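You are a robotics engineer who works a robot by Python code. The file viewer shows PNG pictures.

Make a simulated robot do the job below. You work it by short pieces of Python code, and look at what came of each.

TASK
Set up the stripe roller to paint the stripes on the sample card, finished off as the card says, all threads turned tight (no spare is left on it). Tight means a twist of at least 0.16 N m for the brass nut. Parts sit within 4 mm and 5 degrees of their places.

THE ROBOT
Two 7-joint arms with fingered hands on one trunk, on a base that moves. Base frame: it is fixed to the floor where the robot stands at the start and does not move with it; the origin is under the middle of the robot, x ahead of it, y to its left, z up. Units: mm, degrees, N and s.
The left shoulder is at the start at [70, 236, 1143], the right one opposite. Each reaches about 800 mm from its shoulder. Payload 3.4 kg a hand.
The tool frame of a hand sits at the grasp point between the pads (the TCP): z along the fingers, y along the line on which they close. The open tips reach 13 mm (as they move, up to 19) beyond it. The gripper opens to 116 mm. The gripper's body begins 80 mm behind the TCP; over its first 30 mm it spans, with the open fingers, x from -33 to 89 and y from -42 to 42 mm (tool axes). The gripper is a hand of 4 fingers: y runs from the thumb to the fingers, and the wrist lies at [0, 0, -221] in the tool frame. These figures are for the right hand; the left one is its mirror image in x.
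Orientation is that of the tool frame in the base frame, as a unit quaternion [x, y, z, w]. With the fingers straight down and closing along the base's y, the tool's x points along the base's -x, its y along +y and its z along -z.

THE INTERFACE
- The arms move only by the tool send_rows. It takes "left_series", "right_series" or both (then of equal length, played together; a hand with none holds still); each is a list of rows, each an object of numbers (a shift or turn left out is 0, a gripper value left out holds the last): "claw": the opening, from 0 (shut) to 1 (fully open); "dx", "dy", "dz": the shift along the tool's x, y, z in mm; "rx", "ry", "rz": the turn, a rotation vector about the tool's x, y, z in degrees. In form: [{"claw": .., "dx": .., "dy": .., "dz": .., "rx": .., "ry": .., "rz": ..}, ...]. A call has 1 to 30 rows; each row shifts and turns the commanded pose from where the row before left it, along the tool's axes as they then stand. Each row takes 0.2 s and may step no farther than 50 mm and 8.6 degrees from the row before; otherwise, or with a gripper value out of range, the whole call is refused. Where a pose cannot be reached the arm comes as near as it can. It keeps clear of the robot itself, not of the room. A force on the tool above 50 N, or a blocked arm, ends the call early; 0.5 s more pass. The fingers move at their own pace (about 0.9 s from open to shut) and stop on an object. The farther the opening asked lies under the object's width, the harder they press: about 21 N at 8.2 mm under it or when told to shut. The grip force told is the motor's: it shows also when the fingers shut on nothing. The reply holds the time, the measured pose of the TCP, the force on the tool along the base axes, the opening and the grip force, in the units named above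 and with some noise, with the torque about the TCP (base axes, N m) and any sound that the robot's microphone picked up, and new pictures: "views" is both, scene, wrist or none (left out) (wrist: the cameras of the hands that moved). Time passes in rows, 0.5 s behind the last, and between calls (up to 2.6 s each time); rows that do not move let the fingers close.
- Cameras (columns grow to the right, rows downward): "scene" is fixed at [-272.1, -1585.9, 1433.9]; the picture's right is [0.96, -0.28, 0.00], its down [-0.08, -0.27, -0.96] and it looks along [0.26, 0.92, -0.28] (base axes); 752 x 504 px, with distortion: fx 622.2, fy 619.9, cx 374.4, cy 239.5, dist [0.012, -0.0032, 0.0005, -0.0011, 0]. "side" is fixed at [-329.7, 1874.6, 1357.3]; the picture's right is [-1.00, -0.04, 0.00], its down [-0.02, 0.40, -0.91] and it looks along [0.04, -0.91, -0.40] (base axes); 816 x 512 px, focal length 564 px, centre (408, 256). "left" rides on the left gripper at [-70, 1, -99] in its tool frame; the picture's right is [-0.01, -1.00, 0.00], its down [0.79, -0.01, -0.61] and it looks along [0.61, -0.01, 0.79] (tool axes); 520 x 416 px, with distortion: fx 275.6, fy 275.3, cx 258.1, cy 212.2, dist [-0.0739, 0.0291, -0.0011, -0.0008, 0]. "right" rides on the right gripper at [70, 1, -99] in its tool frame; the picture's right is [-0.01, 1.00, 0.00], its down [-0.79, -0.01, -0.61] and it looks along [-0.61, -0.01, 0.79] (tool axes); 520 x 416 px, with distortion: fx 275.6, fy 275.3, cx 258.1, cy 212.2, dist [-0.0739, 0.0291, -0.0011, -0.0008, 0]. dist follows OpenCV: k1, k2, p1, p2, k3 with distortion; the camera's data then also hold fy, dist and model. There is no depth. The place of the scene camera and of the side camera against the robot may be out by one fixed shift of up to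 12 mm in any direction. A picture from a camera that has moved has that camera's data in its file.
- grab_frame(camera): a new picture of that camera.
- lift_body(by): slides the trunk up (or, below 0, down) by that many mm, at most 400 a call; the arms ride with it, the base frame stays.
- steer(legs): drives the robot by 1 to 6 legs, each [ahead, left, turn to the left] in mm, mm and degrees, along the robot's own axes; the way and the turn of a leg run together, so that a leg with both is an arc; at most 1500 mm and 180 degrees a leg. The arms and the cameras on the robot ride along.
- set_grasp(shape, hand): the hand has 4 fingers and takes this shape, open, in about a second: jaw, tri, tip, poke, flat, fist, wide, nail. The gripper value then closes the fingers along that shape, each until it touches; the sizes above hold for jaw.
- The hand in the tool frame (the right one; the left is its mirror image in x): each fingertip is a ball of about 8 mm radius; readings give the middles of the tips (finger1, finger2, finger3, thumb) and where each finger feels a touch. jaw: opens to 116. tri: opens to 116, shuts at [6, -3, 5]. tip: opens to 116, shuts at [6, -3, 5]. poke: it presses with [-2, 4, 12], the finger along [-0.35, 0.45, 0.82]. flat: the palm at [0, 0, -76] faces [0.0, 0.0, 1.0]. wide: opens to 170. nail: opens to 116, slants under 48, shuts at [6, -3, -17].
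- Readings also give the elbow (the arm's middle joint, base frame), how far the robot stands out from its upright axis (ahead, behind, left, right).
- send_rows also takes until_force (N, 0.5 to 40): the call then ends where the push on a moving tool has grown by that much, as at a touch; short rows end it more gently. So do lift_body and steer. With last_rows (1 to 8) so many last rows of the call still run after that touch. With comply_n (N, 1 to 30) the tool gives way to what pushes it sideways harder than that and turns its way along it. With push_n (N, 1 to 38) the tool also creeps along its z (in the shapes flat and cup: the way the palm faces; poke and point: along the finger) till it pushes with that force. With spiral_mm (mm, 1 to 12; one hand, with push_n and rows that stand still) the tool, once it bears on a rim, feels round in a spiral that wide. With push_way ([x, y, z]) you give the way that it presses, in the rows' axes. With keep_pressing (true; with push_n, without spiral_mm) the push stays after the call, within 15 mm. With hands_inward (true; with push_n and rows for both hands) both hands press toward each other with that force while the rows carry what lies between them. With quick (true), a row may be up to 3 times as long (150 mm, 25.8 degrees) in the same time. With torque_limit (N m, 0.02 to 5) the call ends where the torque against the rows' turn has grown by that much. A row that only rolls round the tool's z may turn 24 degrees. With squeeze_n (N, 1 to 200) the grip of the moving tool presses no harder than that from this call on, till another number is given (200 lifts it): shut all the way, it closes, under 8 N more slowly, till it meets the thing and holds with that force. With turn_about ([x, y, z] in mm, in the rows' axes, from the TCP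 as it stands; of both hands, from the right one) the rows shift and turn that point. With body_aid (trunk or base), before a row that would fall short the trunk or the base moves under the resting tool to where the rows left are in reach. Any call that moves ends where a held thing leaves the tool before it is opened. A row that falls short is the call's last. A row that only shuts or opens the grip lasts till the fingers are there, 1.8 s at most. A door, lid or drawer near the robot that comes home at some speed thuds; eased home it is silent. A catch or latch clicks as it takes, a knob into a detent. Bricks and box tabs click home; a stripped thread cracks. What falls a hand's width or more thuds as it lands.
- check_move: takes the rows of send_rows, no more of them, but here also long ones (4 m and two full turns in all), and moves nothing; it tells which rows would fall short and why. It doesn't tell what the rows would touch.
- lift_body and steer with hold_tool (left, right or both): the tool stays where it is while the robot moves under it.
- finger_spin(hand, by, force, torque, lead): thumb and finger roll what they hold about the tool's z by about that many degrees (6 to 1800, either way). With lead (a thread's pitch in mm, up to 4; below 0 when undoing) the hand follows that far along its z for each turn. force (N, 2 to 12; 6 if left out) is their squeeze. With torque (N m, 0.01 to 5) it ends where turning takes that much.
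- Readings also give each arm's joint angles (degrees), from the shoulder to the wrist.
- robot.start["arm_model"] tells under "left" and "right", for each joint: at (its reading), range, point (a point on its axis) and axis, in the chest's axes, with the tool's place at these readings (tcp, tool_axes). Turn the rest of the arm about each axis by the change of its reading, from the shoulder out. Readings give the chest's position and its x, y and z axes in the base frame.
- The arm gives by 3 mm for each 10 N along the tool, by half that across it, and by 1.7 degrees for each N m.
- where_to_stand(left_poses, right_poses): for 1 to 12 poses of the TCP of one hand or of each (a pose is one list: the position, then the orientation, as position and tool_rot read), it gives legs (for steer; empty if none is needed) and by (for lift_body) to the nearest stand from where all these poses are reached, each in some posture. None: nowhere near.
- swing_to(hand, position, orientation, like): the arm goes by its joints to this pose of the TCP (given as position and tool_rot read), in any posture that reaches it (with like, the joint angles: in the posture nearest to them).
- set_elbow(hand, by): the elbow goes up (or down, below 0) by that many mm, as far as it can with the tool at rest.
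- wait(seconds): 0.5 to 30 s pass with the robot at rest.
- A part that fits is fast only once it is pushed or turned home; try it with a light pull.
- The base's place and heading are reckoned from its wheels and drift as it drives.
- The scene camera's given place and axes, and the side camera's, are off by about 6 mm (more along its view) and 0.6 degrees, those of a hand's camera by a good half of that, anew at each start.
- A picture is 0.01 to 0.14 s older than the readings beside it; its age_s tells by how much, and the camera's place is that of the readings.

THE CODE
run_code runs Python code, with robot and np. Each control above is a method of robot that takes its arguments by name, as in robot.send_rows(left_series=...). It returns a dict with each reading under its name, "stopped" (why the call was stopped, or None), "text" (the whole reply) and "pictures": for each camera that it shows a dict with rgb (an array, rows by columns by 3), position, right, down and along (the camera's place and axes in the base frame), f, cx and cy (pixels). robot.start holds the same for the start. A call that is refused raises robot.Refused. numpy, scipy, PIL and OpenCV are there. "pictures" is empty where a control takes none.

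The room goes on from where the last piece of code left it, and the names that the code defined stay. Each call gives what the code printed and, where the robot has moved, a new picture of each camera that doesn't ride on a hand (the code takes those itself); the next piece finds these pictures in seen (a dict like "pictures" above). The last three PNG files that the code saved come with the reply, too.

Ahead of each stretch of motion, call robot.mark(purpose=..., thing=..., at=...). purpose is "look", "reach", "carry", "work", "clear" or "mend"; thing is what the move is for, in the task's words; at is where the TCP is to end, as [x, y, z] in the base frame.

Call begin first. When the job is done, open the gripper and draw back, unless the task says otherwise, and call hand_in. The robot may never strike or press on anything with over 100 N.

Request:
begin()

```text
The code runs in /workdir/runs/start0.
clock: 0.0
left_position: [458.0, -0.4, 1197.5]
left_tool_rot: [0.0, 1.0, 0.002, 0.0]
left_wrist_force: [-0.4, 0.0, 0.5]
left_ft_torque: [-0.01, 0.02, 0.02]
left_opening: 115.5
left_grasp_force: 0.1
left_shape: jaw
left_fingertips: [[-19.2, 65.5, 5.3], [19.7, 65.5, 4.9], [19.1, -66.1, 5.0], [-19.2, -65.4, 4.9]]
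left_joint angles: [118.9, 4.3, -78.4, 59.7, -70.0, 115.2, -27.2]
left_elbow: [307.6, 229.0, 1279.5]
right_position: [300.5, -315.3, 1235.1]
right_tool_rot: [-0.001, 1.0, 0.0, -0.001]
right_wrist_force: [0.2, -0.7, -0.3]
right_ft_torque: [0.03, -0.01, 0.03]
right_opening: 115.6
right_grasp_force: 0.0
right_shape: jaw
right_fingertips: [[19.2, 67.0, 4.5], [-18.9, 66.0, 4.4], [-19.0, -66.8, 4.9], [18.6, -66.4, 4.9]]
right_joint angles: [17.4, 136.0, 18.6, 105.3, -33.9, 107.2, 115.0]
right_elbow: [35.9, -420.6, 1345.5]
trunk travel left (down, up): [-650.0, 290.0]
robot x, y, heading: [1.7, 0.9, 0.0]
stands out: [553.0, 263.0, 298.0, 497.0]
chest position: [2.2, -1.9, 1143.4]
chest axes: [[1.0, 0.0, -0.002], [0.0, 1.0, 0.0012], [0.002, -0.0012, 1.0]]
at 0 s; pictures: scene, side
```

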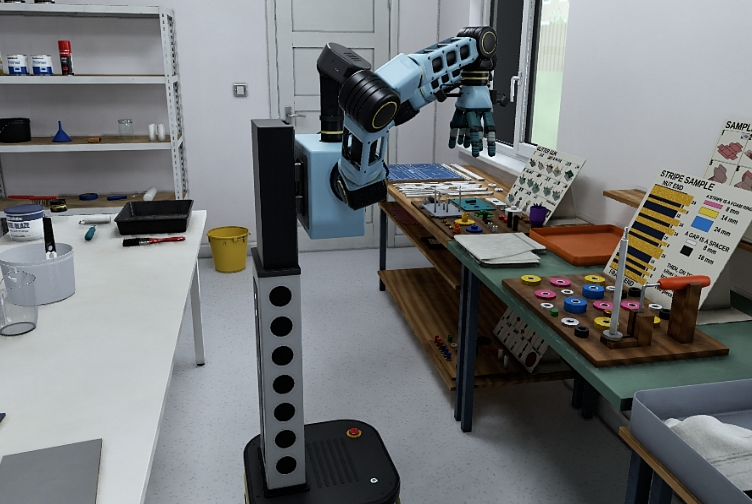

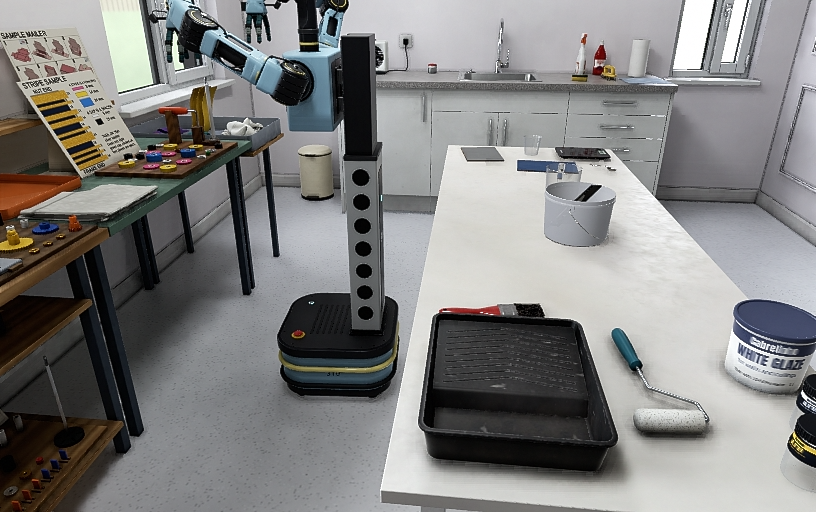

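```python
from PIL import Image
import numpy as np, cv2
print(robot.start.keys())
P={}
for c in ['scene','side','left','right']:
    r=robot.grab_frame(camera=c)
    p=r['pictures'][c]
    P[c]=p
    print(c,{k:(v if k!='rgb' else v.shape) for k,v in p.items()})
def crop(p,box,s,name):
    im=Image.fromarray(p['rgb']).crop(box)
    im=im.resize((int(im.width*s),int(im.height*s)),Image.LANCZOS); im.save(name)
crop(P['scene'],(490,150,752,380),4,'a.png')
Image.fromarray(np.hstack([P['left']['rgb'],P['right']['rgb']])).resize((2080,832),Image.LANCZOS).save('b.png')
crop(P['side'],(0,20,260,220),4,'c.png')
print(robot.start['arm_model'])
```

```text
dict_keys(['stopped', 'text', 'clock', 'left_position', 'left_tool_rot', 'left_wrist_force', 'left_ft_torque', 'left_opening', 'left_grasp_force', 'left_shape', 'left_fingertips', 'left_joint angles', 'left_elbow', 'right_position', 'right_tool_rot', 'right_wrist_force', 'right_ft_torque', 'right_opening', 'right_grasp_force', 'right_shape', 'right_fingertips', 'right_joint angles', 'right_elbow', 'trunk travel left (down, up)', 'robot x, y, heading', 'stands out', 'chest position', 'chest axes', 'pictures', 'arm_model'])
scene {'position': array([ -272.1, -1585.9,  1433.9]), 'right': array([ 0.9613, -0.2757,  0.    ]), 'down': array([-0.0766, -0.267 , -0.9607]), 'along': array([ 0.2648,  0.9234, -0.2777]), 'f': 622.2, 'cx': 374.4, 'cy': 239.5, 'fy': 619.9, 'dist': array([ 0.012 , -0.0032,  0.0005, -0.0011,  0.    ]), 'model': 'radial', 'age_s': 0.045, 'rgb': (504, 752, 3)}
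side {'position': array([-329.7, 1874.6, 1357.3]), 'right': array([-0.9991, -0.0414,  0.    ]), 'down': array([-0.0167,  0.4041, -0.9146]), 'along': array([ 0.0379, -0.9138, -0.4044]), 'f': 563.6, 'cx': 408.0, 'cy': 256.0, 'age_s': 0.06, 'rgb': (512, 816, 3)}
left {'position': array([ 5.2650e+02, -2.0000e-01,  1.2957e+03]), 'right': array([ 8.5e-03, -1.0e+00,  6.0e-04]), 'down': array([-0.7948, -0.0064,  0.6068]), 'along': array([-0.6068, -0.0057, -0.7949]), 'f': 275.6, 'cx': 258.1, 'cy': 212.2, 'fy': 275.3, 'dist': array([-0.0739,  0.0291, -0.0011, -0.0008,  0.    ]), 'model': 'radial', 'age_s': 0.037, 'rgb': (416, 520, 3)}
right {'position': array([ 229.7, -313.2, 1334. ]), 'right': array([0.0091, 1.    , 0.0021]), 'down': array([ 0.7946, -0.0084,  0.6072]), 'along': array([ 0.6072, -0.0038, -0.7946]), 'f': 275.6, 'cx': 258.1, 'cy': 212.2, 'fy': 275.3, 'dist': array([-0.0739,  0.0291, -0.0011, -0.0008,  0.    ]), 'model': 'radial', 'age_s': 0.029, 'rgb': (416, 520, 3)}
{'left': {'at': [118.94, 4.33, -78.44, 59.67, -70.04, 115.16, -27.18], 'range': [[-66.0, 170.0], [-23.0, 147.0], [-147.0, 147.0], [2.0, 144.0], [-164.0, 164.0], [-115.0, 115.0], [-172.0, 172.0]], 'point': [[67.7, 170.5, 0.0], [67.7, 237.4, -0.1], [139.2, 243.7, 39.7], [305.1, 230.3, 138.5], [367.2, 168.2, 188.9], [452.2, 2.1, 277.2], [452.4, 2.0, 222.2]], 'axis': [[0.0, -1.0, 0.0012], [-0.4857, 0.001, 0.8741], [-0.8716, -0.0761, -0.4842], [0.4891, -0.2009, -0.8488], [-0.412, 0.8045, -0.4278], [0.8896, 0.4568, 0.0023], [-0.0034, 0.0015, 1.0]], 'slides': [False, False, False, False, False, False, False], 'tcp': [453.0, 1.8, 55.8], 'tool_axes': [[-1.0, 0.0, -0.0034], [0.0, 1.0, -0.0015], [0.0034, -0.0015, -1.0]]}, 'right': {'at': [17.41, 136.02, 18.59, 105.32, -33.91, 107.16, 115.04], 'range': [[-66.0, 170.0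], [-23.0, 147.0], [-147.0, 147.0], [2.0, 144.0], [-164.0, 164.0], [-115.0, 115.0], [-172.0, 172.0]], 'point': [[67.7, -167.8, 0.4], [67.7, -234.7, 0.5], [49.9, -291.6, 56.9], [32.4, -417.8, 202.6], [116.7, -395.9, 254.3], [295.1, -312.3, 315.6], [295.3, -312.4, 260.6]], 'axis': [[0.0, -1.0, 0.0012], [-0.9536, -0.0004, -0.3012], [-0.2168, -0.6935, 0.687], [-0.5023, 0.6827, 0.5307], [0.8646, 0.4051, 0.2972], [-0.4236, 0.9059, -0.0025], [0.0031, -0.0013, -1.0]], 'slides': [False, False, False, False, False, False, False], 'tcp': [295.8, -312.6, 94.2], 'tool_axes': [[-1.0, -0.0003, -0.0031], [-0.0003, 1.0, -0.0013], [0.0031, -0.0013, -1.0]]}}
at 0 s; pictures: a.png, c.png
```

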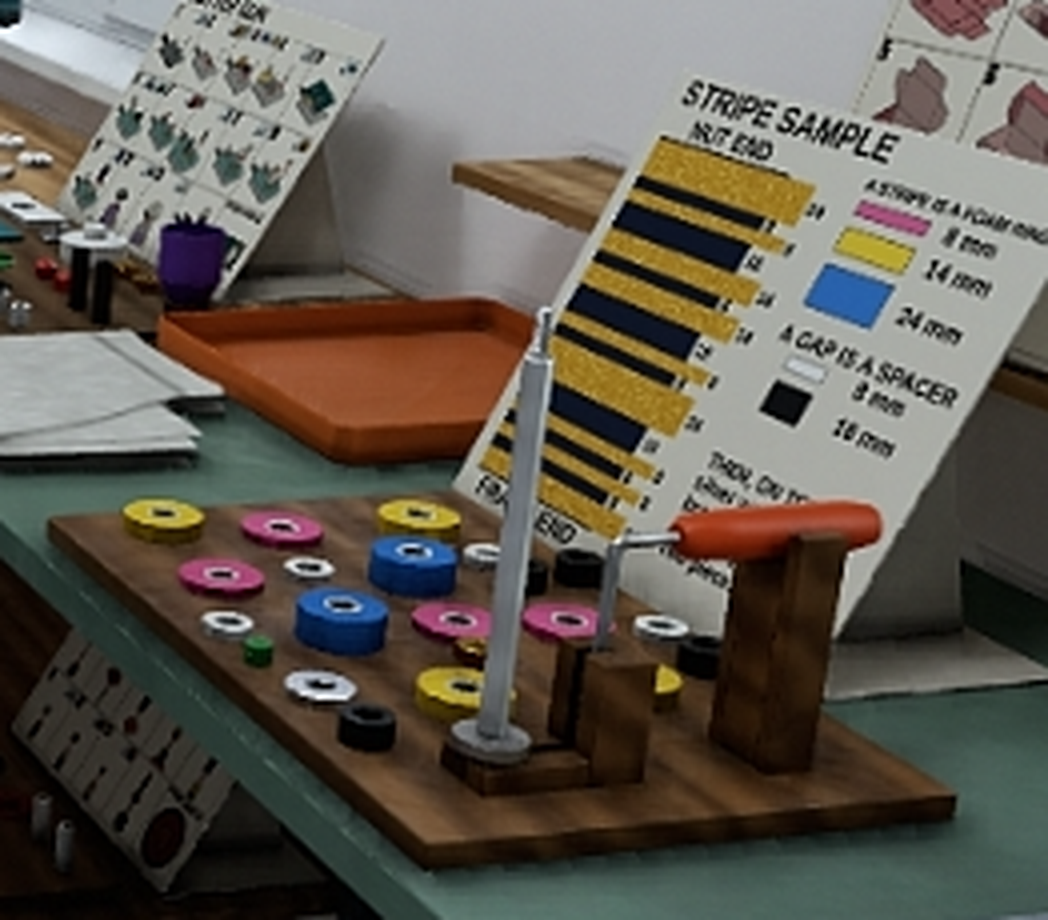

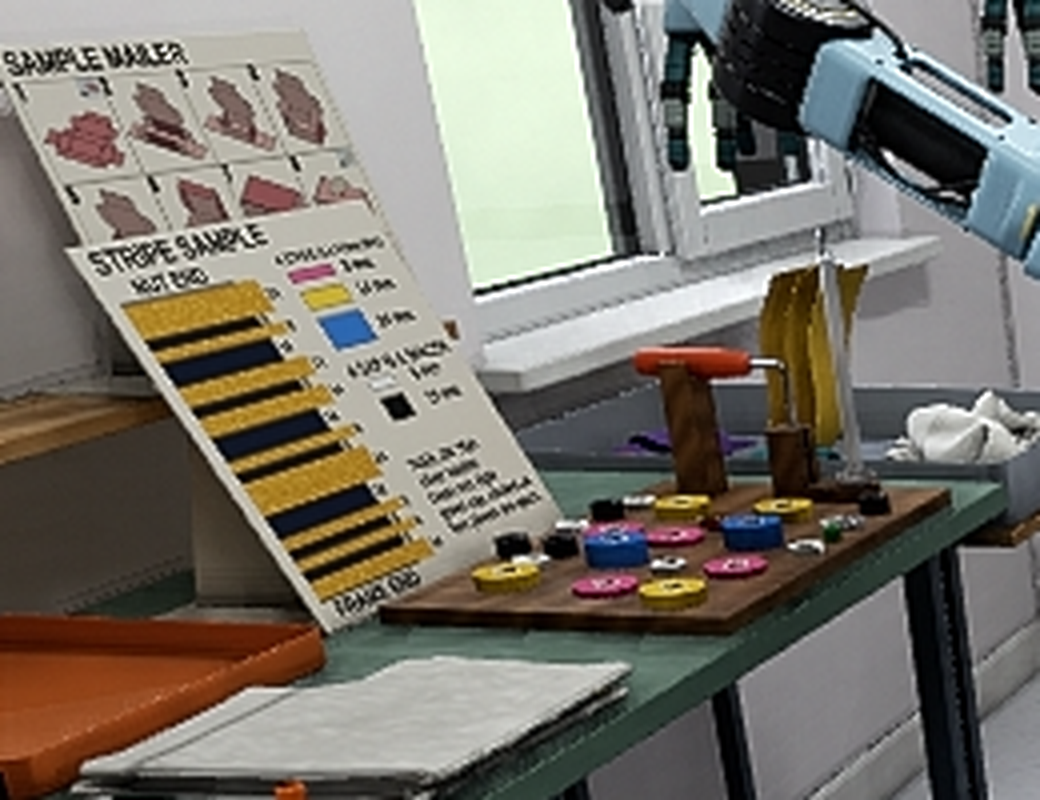

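View /workdir/runs/start0/b.png

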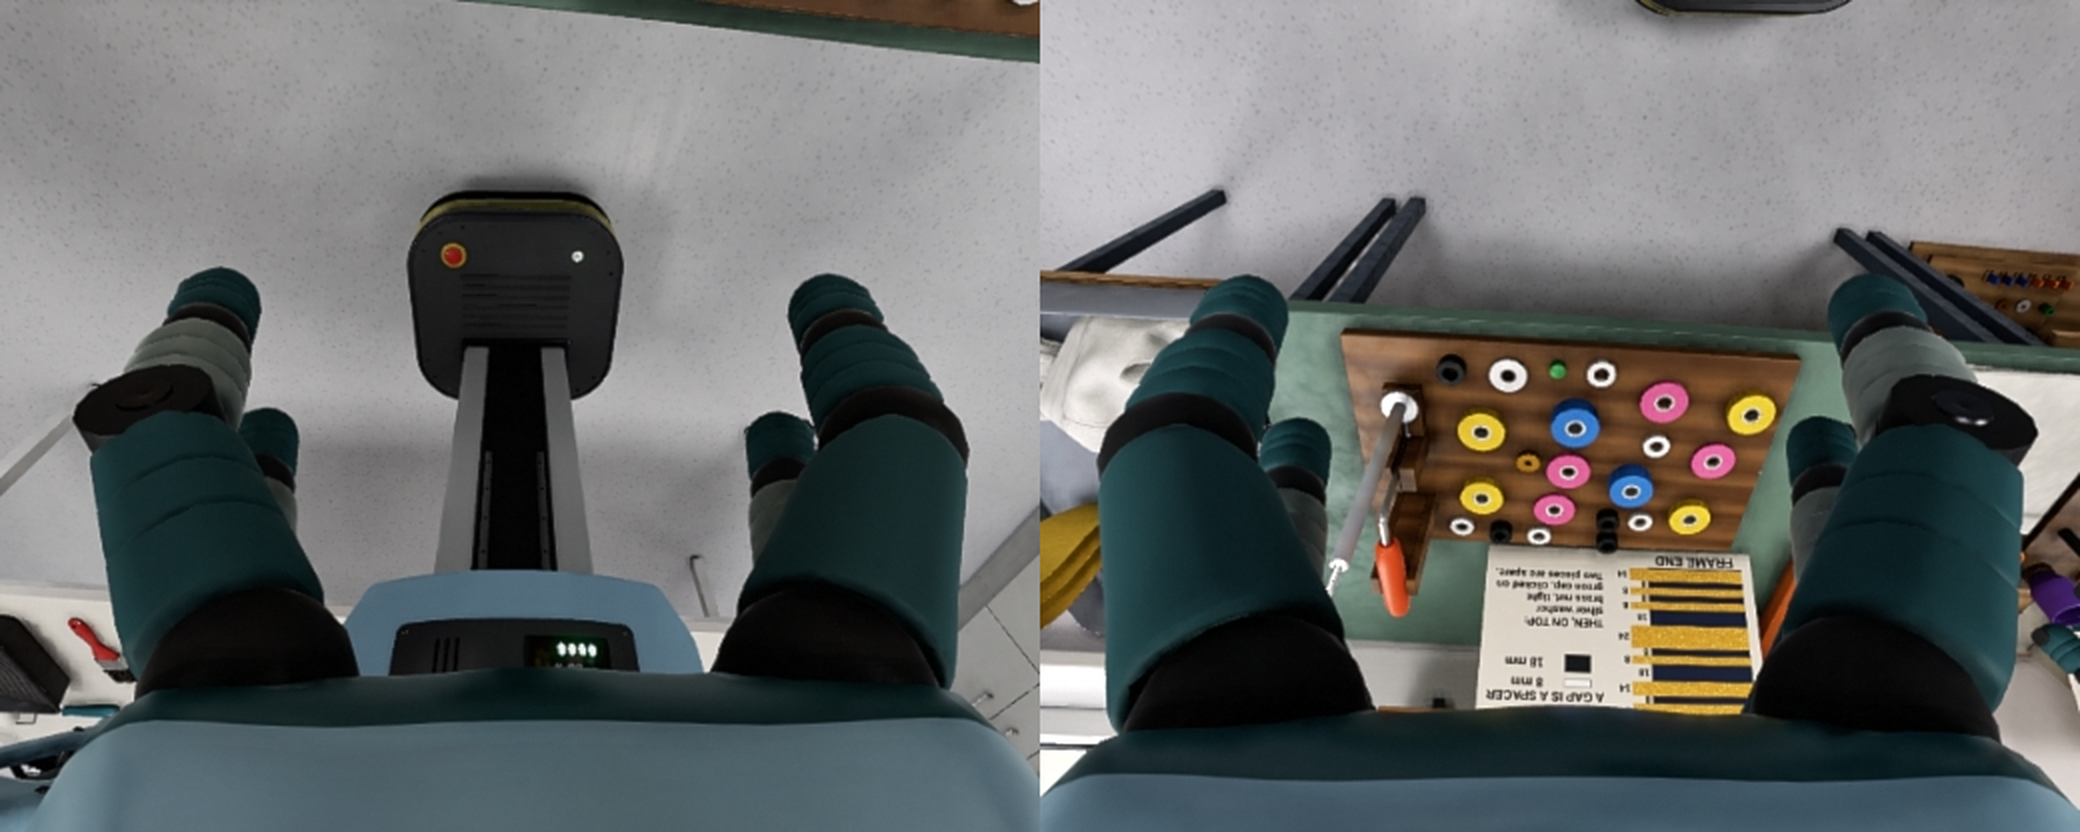

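```python
def grab(c,n=1):
    acc=None
    for i in range(n):
        p=robot.grab_frame(camera=c)['pictures'][c]
        acc=p['rgb'].astype(float) if acc is None else acc+p['rgb']
    p=dict(p); p['rgb']=np.clip(acc/n+0.5,0,255).astype(np.uint8); return p
for c in ['scene','side','right']:
    P[c]=grab(c,8)
crop(P['scene'],(595,160,752,320),7,'a.png')
im=Image.fromarray(P['right']['rgb']).crop((130,140,410,365)).rotate(180); im.resize((1400,1125),Image.LANCZOS).save('b.png')
crop(P['side'],(10,65,150,185),9,'c.png')
```

```text
at 0 s; pictures: a.png, b.png, c.png
```

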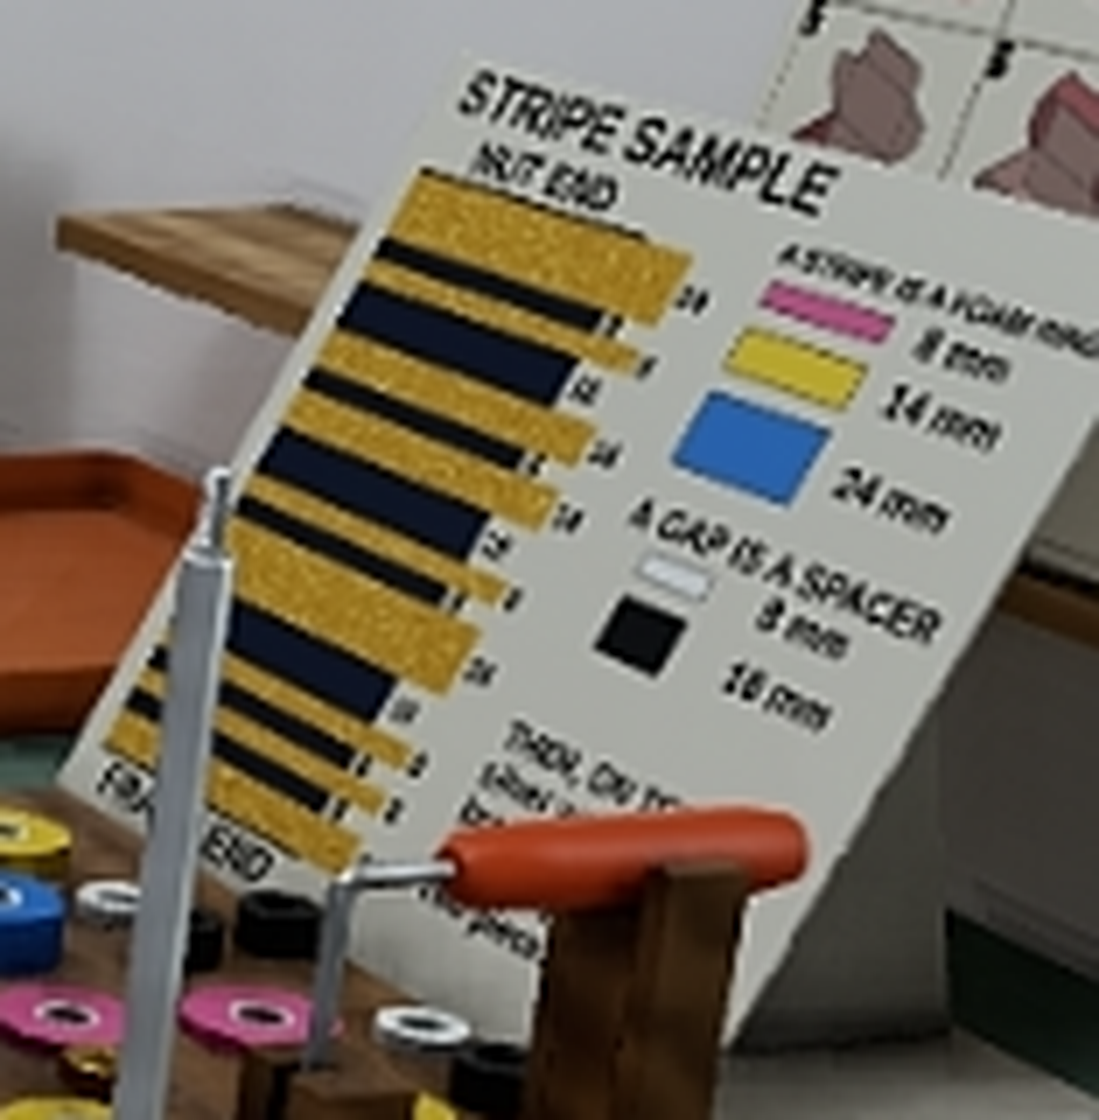

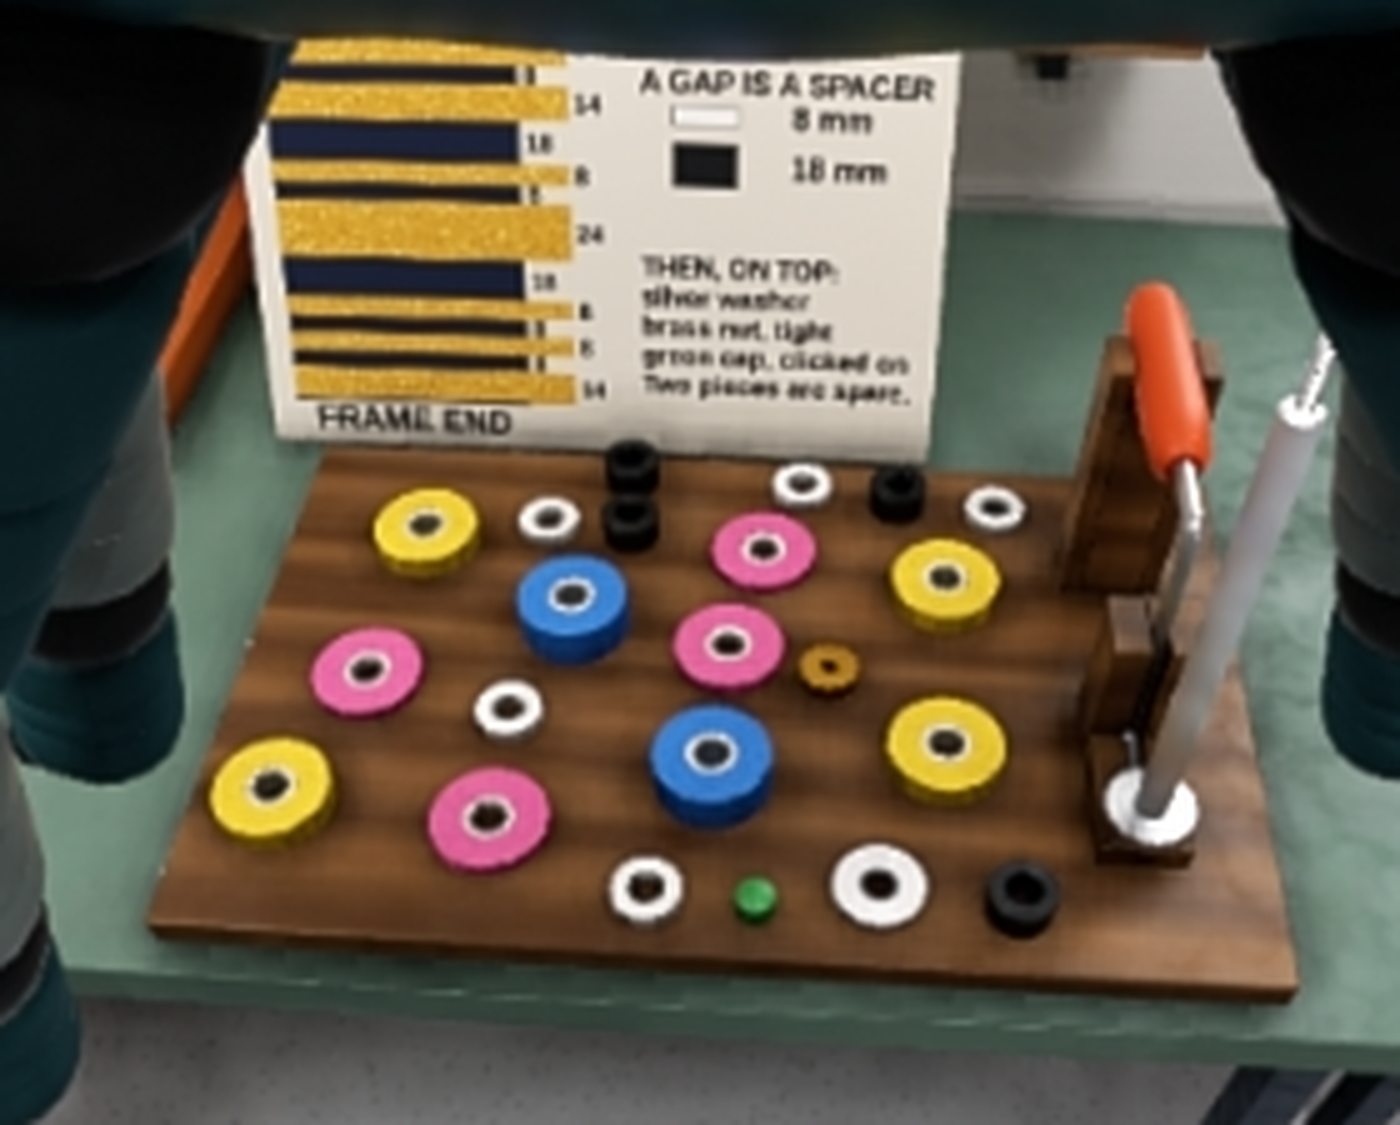

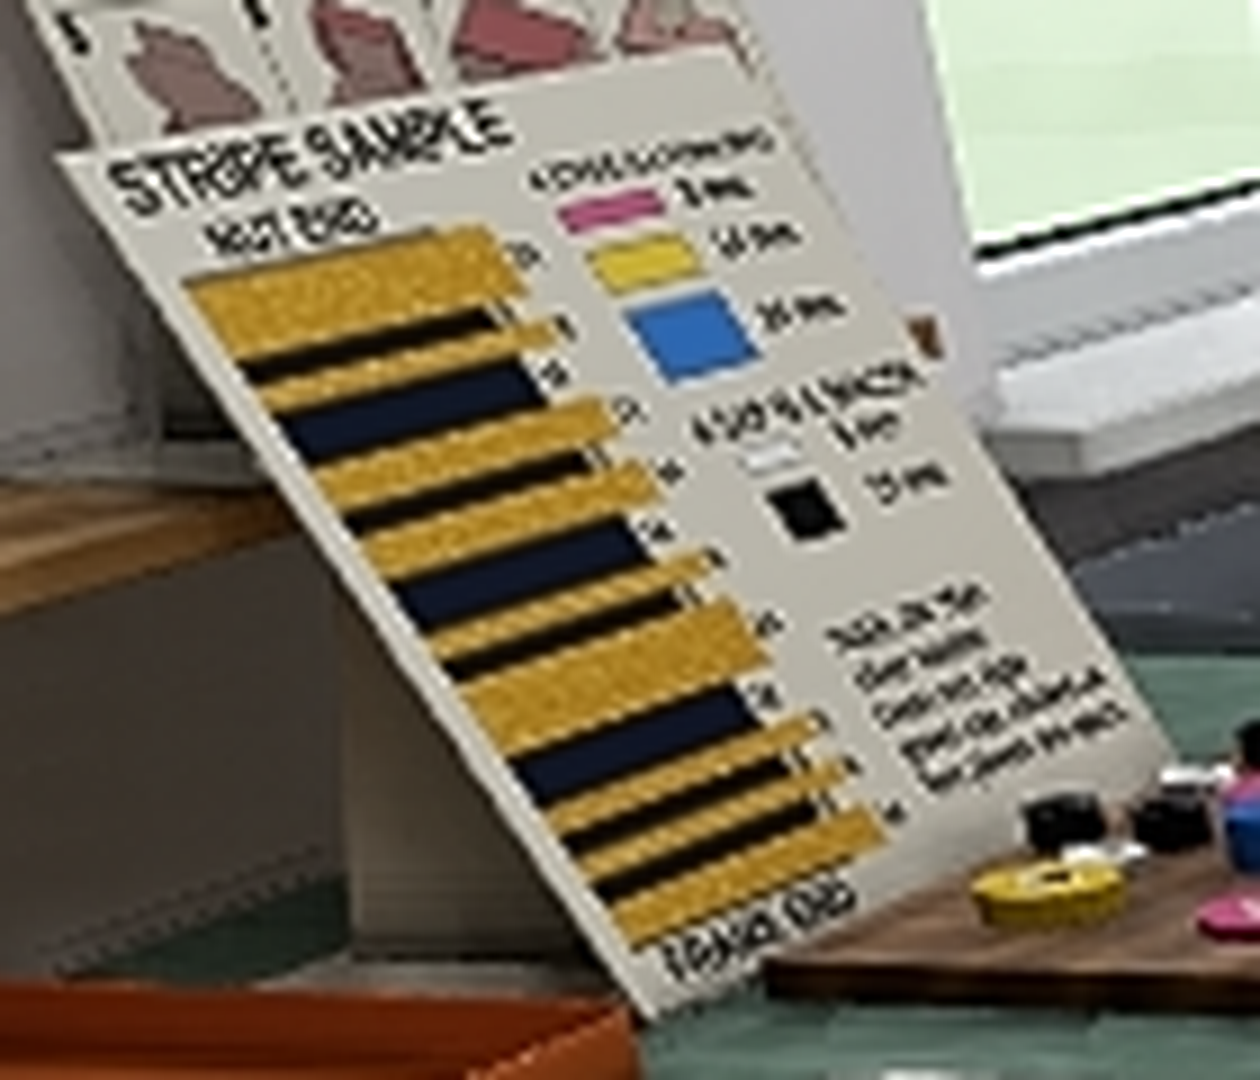

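```python
from scipy.spatial.transform import Rotation as Rot
from scipy.optimize import least_squares
from PIL import ImageDraw
def Kd(p):
    K=np.array([[p['f'],0,p['cx']],[0,p.get('fy',p['f']),p['cy']],[0,0,1.]])
    return K,np.array(p.get('dist',np.zeros(5)),float)
def Rc(p):
    M=np.array([p['right'],p['down'],p['along']],float)
    U,S,Vt=np.linalg.svd(M); return U@Vt
def proj(p,X):
    X=np.atleast_2d(np.array(X,float)); K,d=Kd(p)
    Y=(X-p['position'])@Rc(p).T
    return cv2.projectPoints(Y,np.zeros(3),np.zeros(3),K,d)[0].reshape(-1,2)
def ray(p,uv):
    K,d=Kd(p)
    n=cv2.undistortPointsIter(np.array(uv,float).reshape(-1,1,2),K,d,None,None,(3,50,1e-9)).reshape(-1,2)
    v=np.c_[n,np.ones(len(n))]@Rc(p); return v/np.linalg.norm(v,axis=1)[:,None]
def onz(p,uv,z):
    v=ray(p,uv); t=(z-p['position'][2])/v[:,2]; return p['position']+v*t[:,None]
def tri(obs):
    A=np.zeros((3,3));b=np.zeros(3)
    for p,uv in obs:
        v=ray(p,uv)[0]; M=np.eye(3)-np.outer(v,v); A+=M;b+=M@p['position']
    X=np.linalg.solve(A,b); return X,[np.round(proj(p,X)[0]-uv,1) for p,uv in obs]
def gridcrop(p,box,s,name,step=10,pts=None):
    im=Image.fromarray(p['rgb']).crop(box); im=im.resize((im.width*s,im.height*s),Image.BICUBIC)
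    d=ImageDraw.Draw(im)
    for x in range((box[0]//step+1)*step,box[2],step):
        X=(x-box[0]+.5)*s; d.line([(X,0),(X,8)],fill='red'); d.text((X+2,8),str(x),fill='red')
    for y in range((box[1]//step+1)*step,box[3],step):
        Y=(y-box[1]+.5)*s; d.line([(0,Y),(8,Y)],fill='red'); d.text((10,Y-5),str(y),fill='red')
    if pts is not None:
        for u,v in pts:
            X=(u-box[0]+.5)*s;Y=(v-box[1]+.5)*s; d.ellipse([X-1.5,Y-1.5,X+1.5,Y+1.5],fill='cyan')
    im.save(name)
gridcrop(P['scene'],(495,220,735,375),6,'a.png')
gridcrop(P['right'],(130,155,390,320),6,'b.png')
gridcrop(P['side'],(90,70,250,185),9,'c.png')
```

```text
at 0 s; pictures: a.png, b.png, c.png
```

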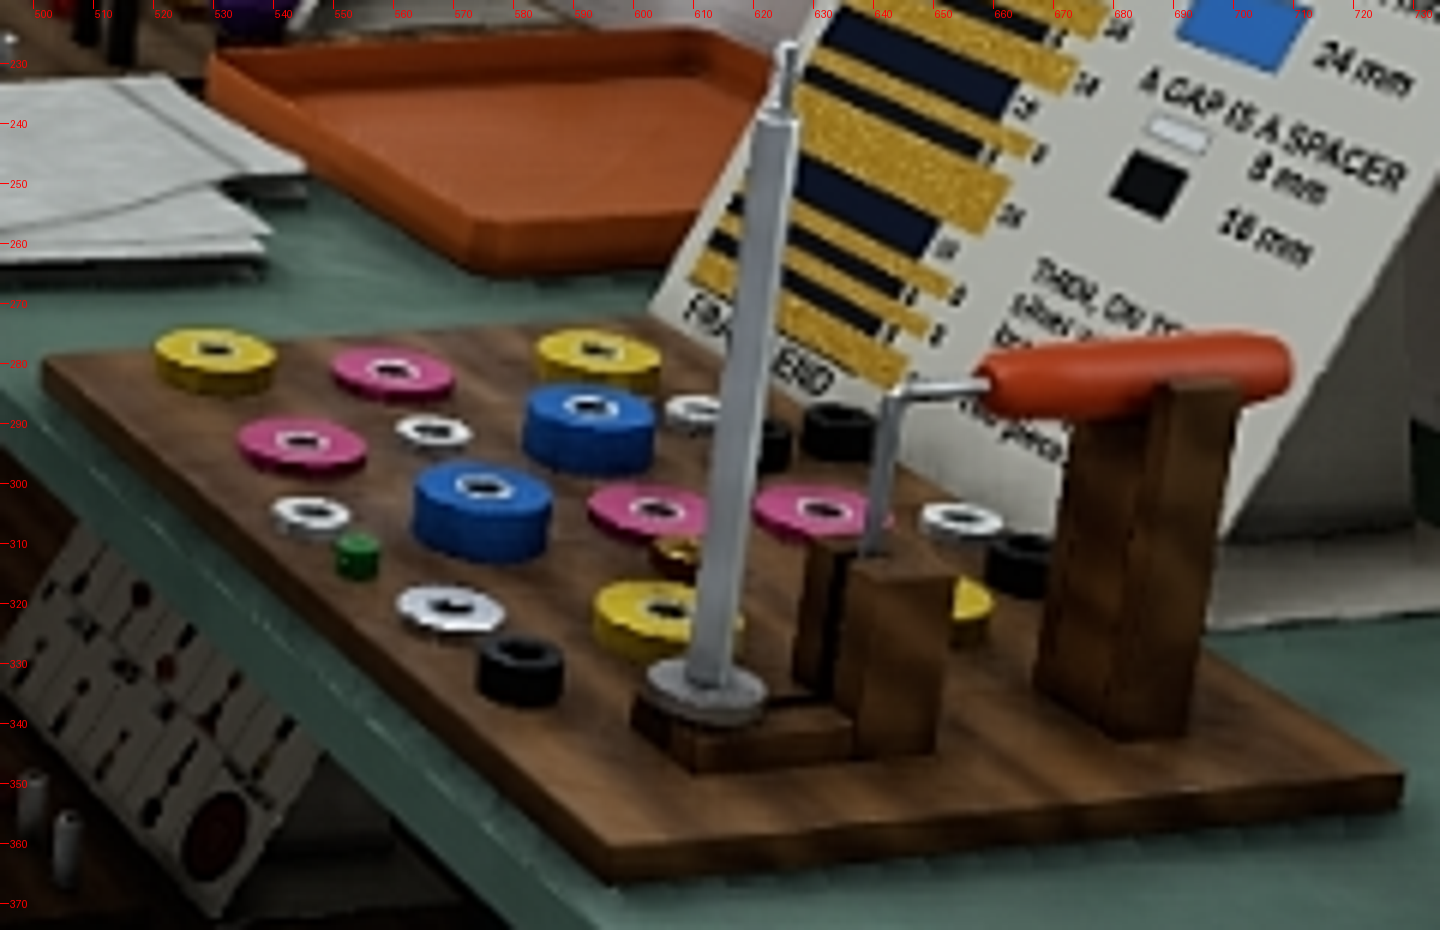

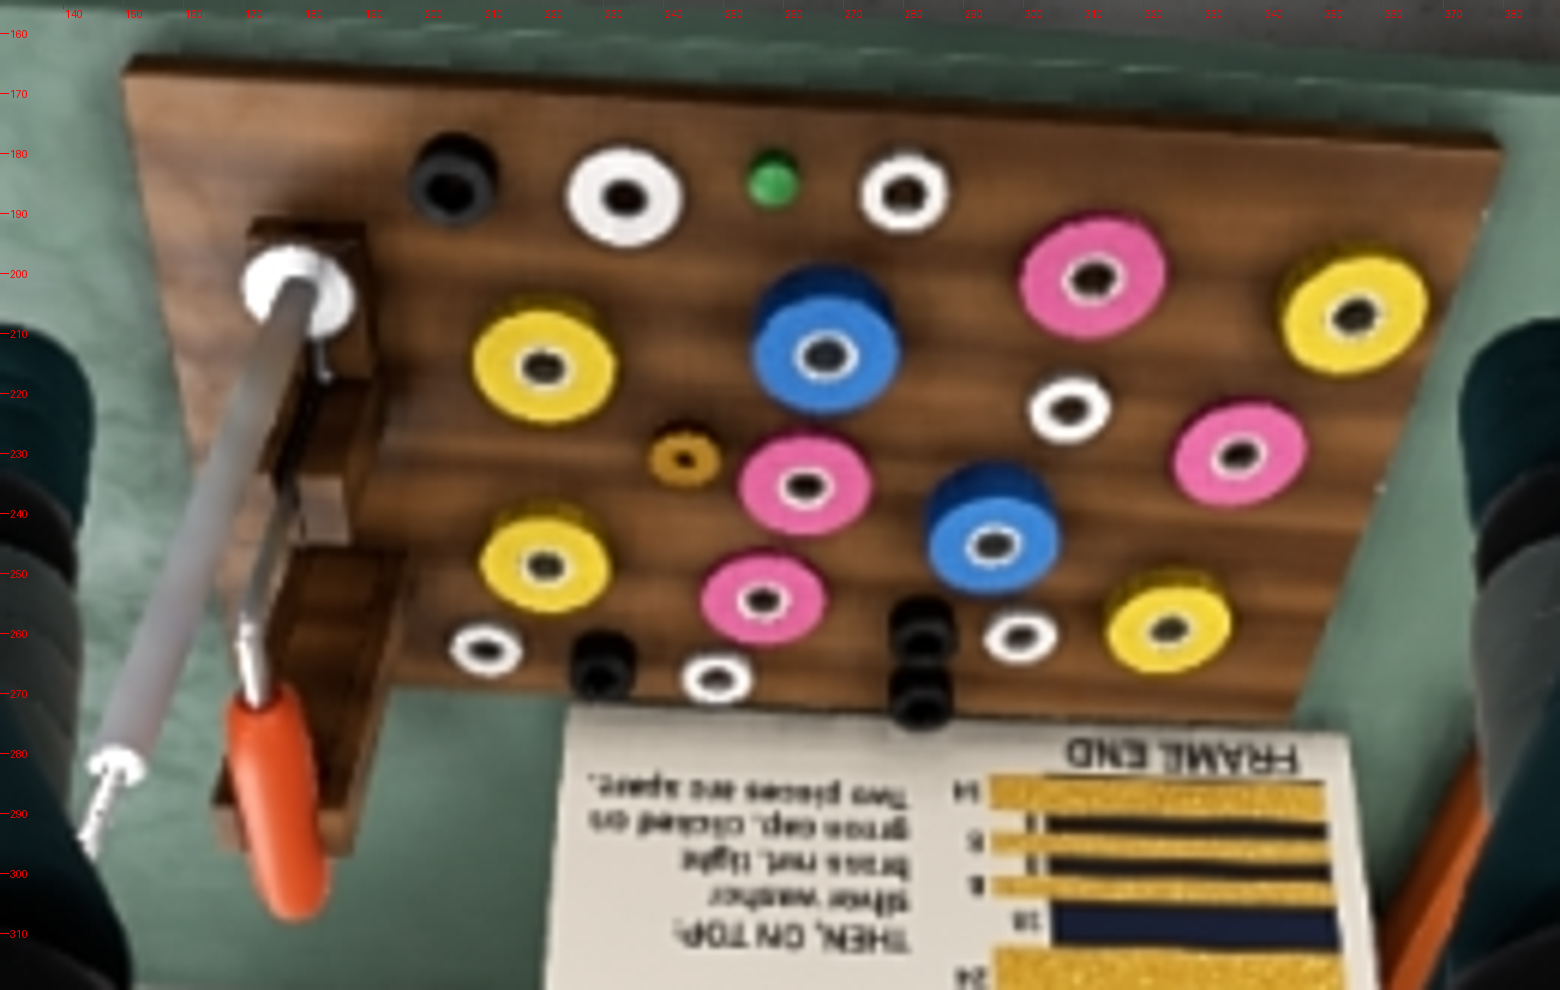

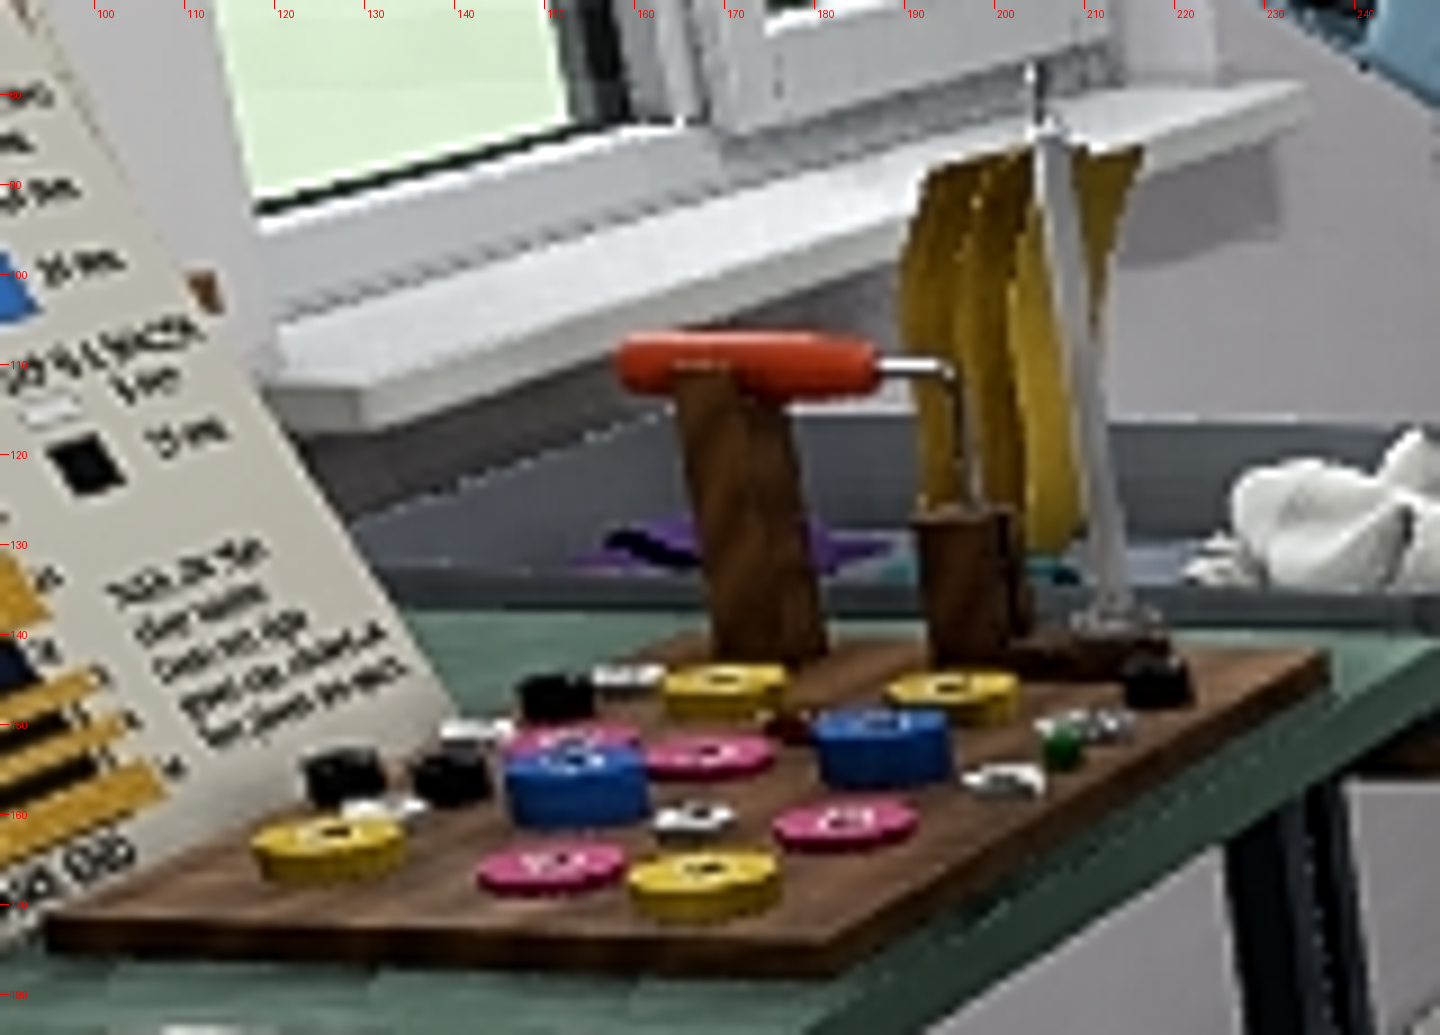

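```python
cs=lambda X,Y:(495+X/6-.5,220+Y/6-.5)
cr=lambda X,Y:(130+X/6-.5,155+Y/6-.5)
cd=lambda X,Y:(90+X/9-.5,70+Y/9-.5)
O={ # scene,right,side,height
'Y1':((216,350),(1355,315),(708,867),14),'Y2':((598,350),(1170,629),(335,831),14),'Y3':((668,609),(544,368),(955,688),14),'Y4':(None,(546,566),(724,680),14),
'P1':((303,441),(1094,278),(848,819),8),'P2':((393,370),(1240,454),(556,860),8),'P3':((658,509),(806,486),(708,751),8),'P4':((823,510),(764,600),None,8),
'B1':((484,487),(826,356),(882,720),24),'B2':((591,407),(994,545),(575,755),24),
'W1':((311,512),(905,194),(1003,778),8),'W2':((434,430),(1070,410),(695,813),8),'W3':((700,410),(1021,637),None,8),'W4':((962,517),(717,679),(478,728),8),'W5':(None,(486,650),(628,675),8),
'K1':((520,653),(453,189),None,18),'K2':(None,(923,642),None,18),'K3':((840,414),(921,709),None,18),'K4':((1025,545),(600,680),None,18),
'washer':((451,607),(625,198),None,None),'nut':((680,550),(685,459),None,None),'cap':((357,543),(772,186),(1062,733),None),
'shoulder':((779,120),(116,765),(1045,130),None),'tip':((787,45),None,(1033,65),None),'flange':((707,685),(298,293),(1115,615),None),
'c1':((606,848),(123,73),(1328,652),0),'c2':((42,358),(1503,150),(825,942),0),'c3':((650,316),(1292,722),(45,920),0),'c4':((1405,772),None,None,0),
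'hend':((1290,365),(296,915),(615,365),None),'bend':((900,392),(245,630),(952,368),None)}
cams=['scene','right','side'];cv=[cs,cr,cd]
names=list(O)
def adj(p,d):
    q=dict(p);R=Rot.from_rotvec(np.radians(d[3:])).as_matrix()
    q['position']=p['position']+d[:3]
    for k in['right','down','along']:q[k]=R@p[k]
    return q
X0=[]
for n in names:
    ob=[(P[c],f(*o)) for c,f,o in zip(cams,cv,O[n][:3]) if o]
    X0.append(tri(ob)[0] if len(ob)>1 else onz(ob[0][0],ob[0][1],830)[0])
X0=np.array(X0)
def res(v):
    d=v[:18].reshape(3,6);zb=v[18];X=v[19:].reshape(-1,3);r=[]
    for j,(c,f) in enumerate(zip(cams,cv)):
        q=adj(P[c],d[j]);uv=proj(q,X)
        for i,n in enumerate(names):
            if O[n][j]: r+=list((uv[i]-f(*O[n][j]))/(0.3 if n not in('hend','bend') else 3))
        r+=list(d[j,:3]/(3 if c=='right' else 8))+list(d[j,3:]/(.3 if c=='right' else .5))
    for i,n in enumerate(names):
        if O[n][3] is not None:r.append((X[i,2]-zb-O[n][3])/.3)
    I=names.index
    r+=list((X[I('tip'),:2]-X[I('shoulder'),:2])/.5)
    return np.array(r)
s=least_squares(res,np.r_[np.zeros(18),830,X0.ravel()])
print(np.round(s.x[:18].reshape(3,6),2),s.x[18],s.cost)
X=dict(zip(names,s.x[19:].reshape(-1,3)))
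for n in names:print(n,X[n].round(1))
CA={c:s.x[:18].reshape(3,6)[j] for j,c in enumerate(cams)}
q=adj(P['right'],CA['right'])
for n,a,b in [('Y3',(472,368),(617,368)),('P3',(738,486),(873,486)),('B1',(752,356),(901,356)),('W1',(860,194),(950,194)),('K1',(410,189),(498,189)),('washer',(566,198),(684,198)),('nut',(649,459),(722,459)),('cap',(746,186),(799,186)),('flange',(243,293),(354,293)),('shoulder',(88,765),(145,765)),('B1',(807,356),(846,356)),('W1',(885,194),(925,194)),('washer',(604,198),(646,198))]:
    print(n,np.linalg.norm(onz(q,cr(*a),X[n][2])-onz(q,cr(*b),X[n][2])).round(1))
```

```text
[[-5.29  1.12 -0.81 -0.58  0.03  0.37]
 [ 0.77  0.44  0.97 -0.11  0.42  0.07]
 [-0.19 -4.27 -6.07  0.27  0.08 -0.26]] 800.3712338048157 28.3136342575547
Y1 [608.7 -87.  814.5]
Y2 [ 785.2 -135.5  814.5]
Y3 [ 632.3 -406.5  814.4]
Y4 [ 742.6 -415.8  814.3]
P1 [ 594.9 -190.6  808.4]
P2 [ 685.7 -118.5  808.4]
P3 [ 702.  -301.8  808.4]
P4 [ 771.  -320.5  808.3]
B1 [ 619.5 -294.7  824.5]
B2 [ 721.8 -221.9  824.5]
W1 [ 556.  -265.2  808.4]
W2 [ 660.8 -193.3  808.5]
W3 [ 795.4 -201.9  808.4]
W4 [ 824.  -342.9  808.3]
W5 [ 803.4 -449.9  808.3]
K1 [ 547.  -432.2  818.2]
K2 [ 788.  -248.4  818.4]
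K3 [ 834.6 -247.   818.4]
K4 [ 811.  -396.   818.5]
washer [ 557.1 -370.1  809. ]
nut [ 678.6 -351.7  814.2]
cap [ 547.6 -314.9  815.7]
shoulder [ 587.1 -493.9 1049.5]
tip [ 587.1 -493.7 1077.7]
flange [ 585.9 -494.   827.7]
c1 [ 506.5 -551.   800.2]
c2 [542.8 -39.1 800.2]
c3 [868.3 -60.2 800.1]
c4 [ 829.4 -578.3  800.4]
hend [ 814.2 -511.4  941.2]
bend [ 649.6 -499.   940.7]
Y3 57.9
P3 57.5
B1 57.9
W1 33.6
K1 32.3
washer 44.1
nut 30.4
cap 19.4
flange 42.3
shoulder 15.9
B1 15.1
W1 14.9
washer 15.7
at 0 s; pictures: none, as the robot has not moved
```

```python
gridcrop(P['scene'],(410,10,530,170),7,'a.png')
gridcrop(P['side'],(150,0,290,90),9,'b.png')
AM=robot.start['arm_model']['right']
def fk(q,AM=AM):
    R=np.eye(3);t=np.zeros(3);pts=[]
    for i in range(7):
        p=np.array(AM['point'][i]);pts.append(R@p+t)
        Ri=Rot.from_rotvec(np.array(AM['axis'][i])/np.linalg.norm(AM['axis'][i])*np.radians(q[i]-AM['at'][i])).as_matrix()
        t=R@(p-Ri@p)+t;R=R@Ri
    return R@np.array(AM['tcp'])+t,R@np.array(AM['tool_axes']).T,np.array(pts)
def Rdown(yaw): return Rot.from_euler('z',yaw,degrees=True).as_matrix()@np.diag([-1.,1,-1])
rng=np.array(AM['range'])
def ik(pos,R,q0):
    def f(q):
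        p,M,_=fk(q);return np.r_[p-pos,Rot.from_matrix(M@R.T).as_rotvec()*300,(q-q0)*0.003]
    s=least_squares(f,np.clip(q0,rng[:,0]+4,rng[:,1]-4),bounds=(rng[:,0]+3,rng[:,1]-3));return s.x,np.linalg.norm(s.fun[:6])
pts=fk(AM['at'])[2];print(np.linalg.norm(pts[3]-pts[1]),np.linalg.norm(pts[5]-pts[3]))
q0=np.array(AM['at'])
for bx,by,bz in [(270,0,1143),(290,-30,1200),(290,-30,1250)]:
    print(bx,by,bz)
    for n,p in [('axle',[587,-494,1110]),('axlelow',[587,-494,1010]),('W5',[803,-450,812]),('W4',[824,-343,812]),('W3',[795,-202,812]),('W1',[556,-265,812]),('K1',[547,-432,812]),('P2',[686,-118,812]),('Y1',[609,-87,812])]:
        q,e=ik(np.array(p)-[bx,by,bz],Rdown(0),q0);print('  ',n,q.round(0),round(e,1),(fk(q)[2][3]+[bx,by,bz]).round(0))
```

```text
274.98383588858457 304.8123029013101
270 0 1143
   axle [ 29. 127. -21. 103. -56.  94.  88.] 0.0 [ 287. -460. 1293.]
   axlelow [ 25. 129. -35. 112. -58.  74.  88.] 0.0 [ 292. -457. 1299.]
   W5 [-63. 144.   7.  68. -30.  48.  81.] 13.2 [ 549. -393. 1220.]
   W4 [-63. 144.  23.  79. -50.  48. 104.] 25.6 [ 552. -386. 1224.]
   W3 [-63. 144.  36.  97. -69.  49. 133.] 45.9 [ 554. -382. 1229.]
   W1 [ -39.  130.    5.  141. -101.   41.  162.] 1.6 [ 470. -443. 1264.]
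   K1 [ -1. 122. -43. 127. -84.  38. 112.] 0.0 [ 361. -477. 1271.]
   P2 [-63. 144.  42. 118. -83.  50. 160.] 41.7 [ 554. -380. 1231.]
   Y1 [-63. 144.  44. 127. -86.  50. 169.] 48.5 [ 554. -379. 1232.]
290 -30 1200
   axle [ 32. 133. -32. 117. -55.  81.  91.] 0.0 [ 284. -475. 1362.]
   axlelow [ 22. 132. -41. 123. -61.  61.  92.] 0.0 [ 313. -481. 1365.]
   W5 [-63. 144.   6.  80. -35.  36.  88.] 30.4 [ 569. -423. 1277.]
   W4 [-63. 144.  19.  89. -56.  38. 113.] 49.6 [ 572. -418. 1280.]
   W3 [-63. 144.  32. 105. -75.  40. 142.] 80.0 [ 574. -413. 1284.]
   W1 [ -63.  120.   20.  139. -117.   50.  169.] 13.7 [ 499. -497. 1243.]
   K1 [  -9.  111.  -42.  129. -106.   38.  130.] 0.0 [ 391. -527. 1278.]
   P2 [-63. 144.  37. 123. -91.  41. 167.] 86.6 [ 574. -412. 1286.]
   Y1 [-63. 144.  38. 129. -89.  41. 169.] 99.1 [ 574. -411. 1286.]
290 -30 1250
   axle [ 28. 133. -38. 121. -57.  71.  91.] 0.0 [ 295. -475. 1415.]
   axlelow [ 14. 129. -43. 123. -66.  52.  95.] 0.0 [ 338. -490. 1408.]
   W5 [-63. 144.   3.  86. -36.  28.  90.] 65.7 [ 568. -424. 1326.]
   W4 [-63. 144.  15.  93. -58.  30. 115.] 83.6 [ 571. -419. 1329.]
   W3 [-63. 144.  26. 107. -78.  33. 143.] 112.1 [ 573. -415. 1332.]
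   W1 [ -63.  129.   12.  132. -116.   35.  169.] 41.6 [ 529. -473. 1307.]
   K1 [ -19.  100.  -34.  121. -115.   40.  132.] 0.0 [ 391. -537. 1273.]
   P2 [-63. 144.  31. 123. -95.  35. 169.] 118.4 [ 574. -414. 1333.]
   Y1 [-63. 144.  31. 129. -93.  35. 169.] 129.4 [ 574. -413. 1334.]
at 0 s; pictures: a.png, b.png
```

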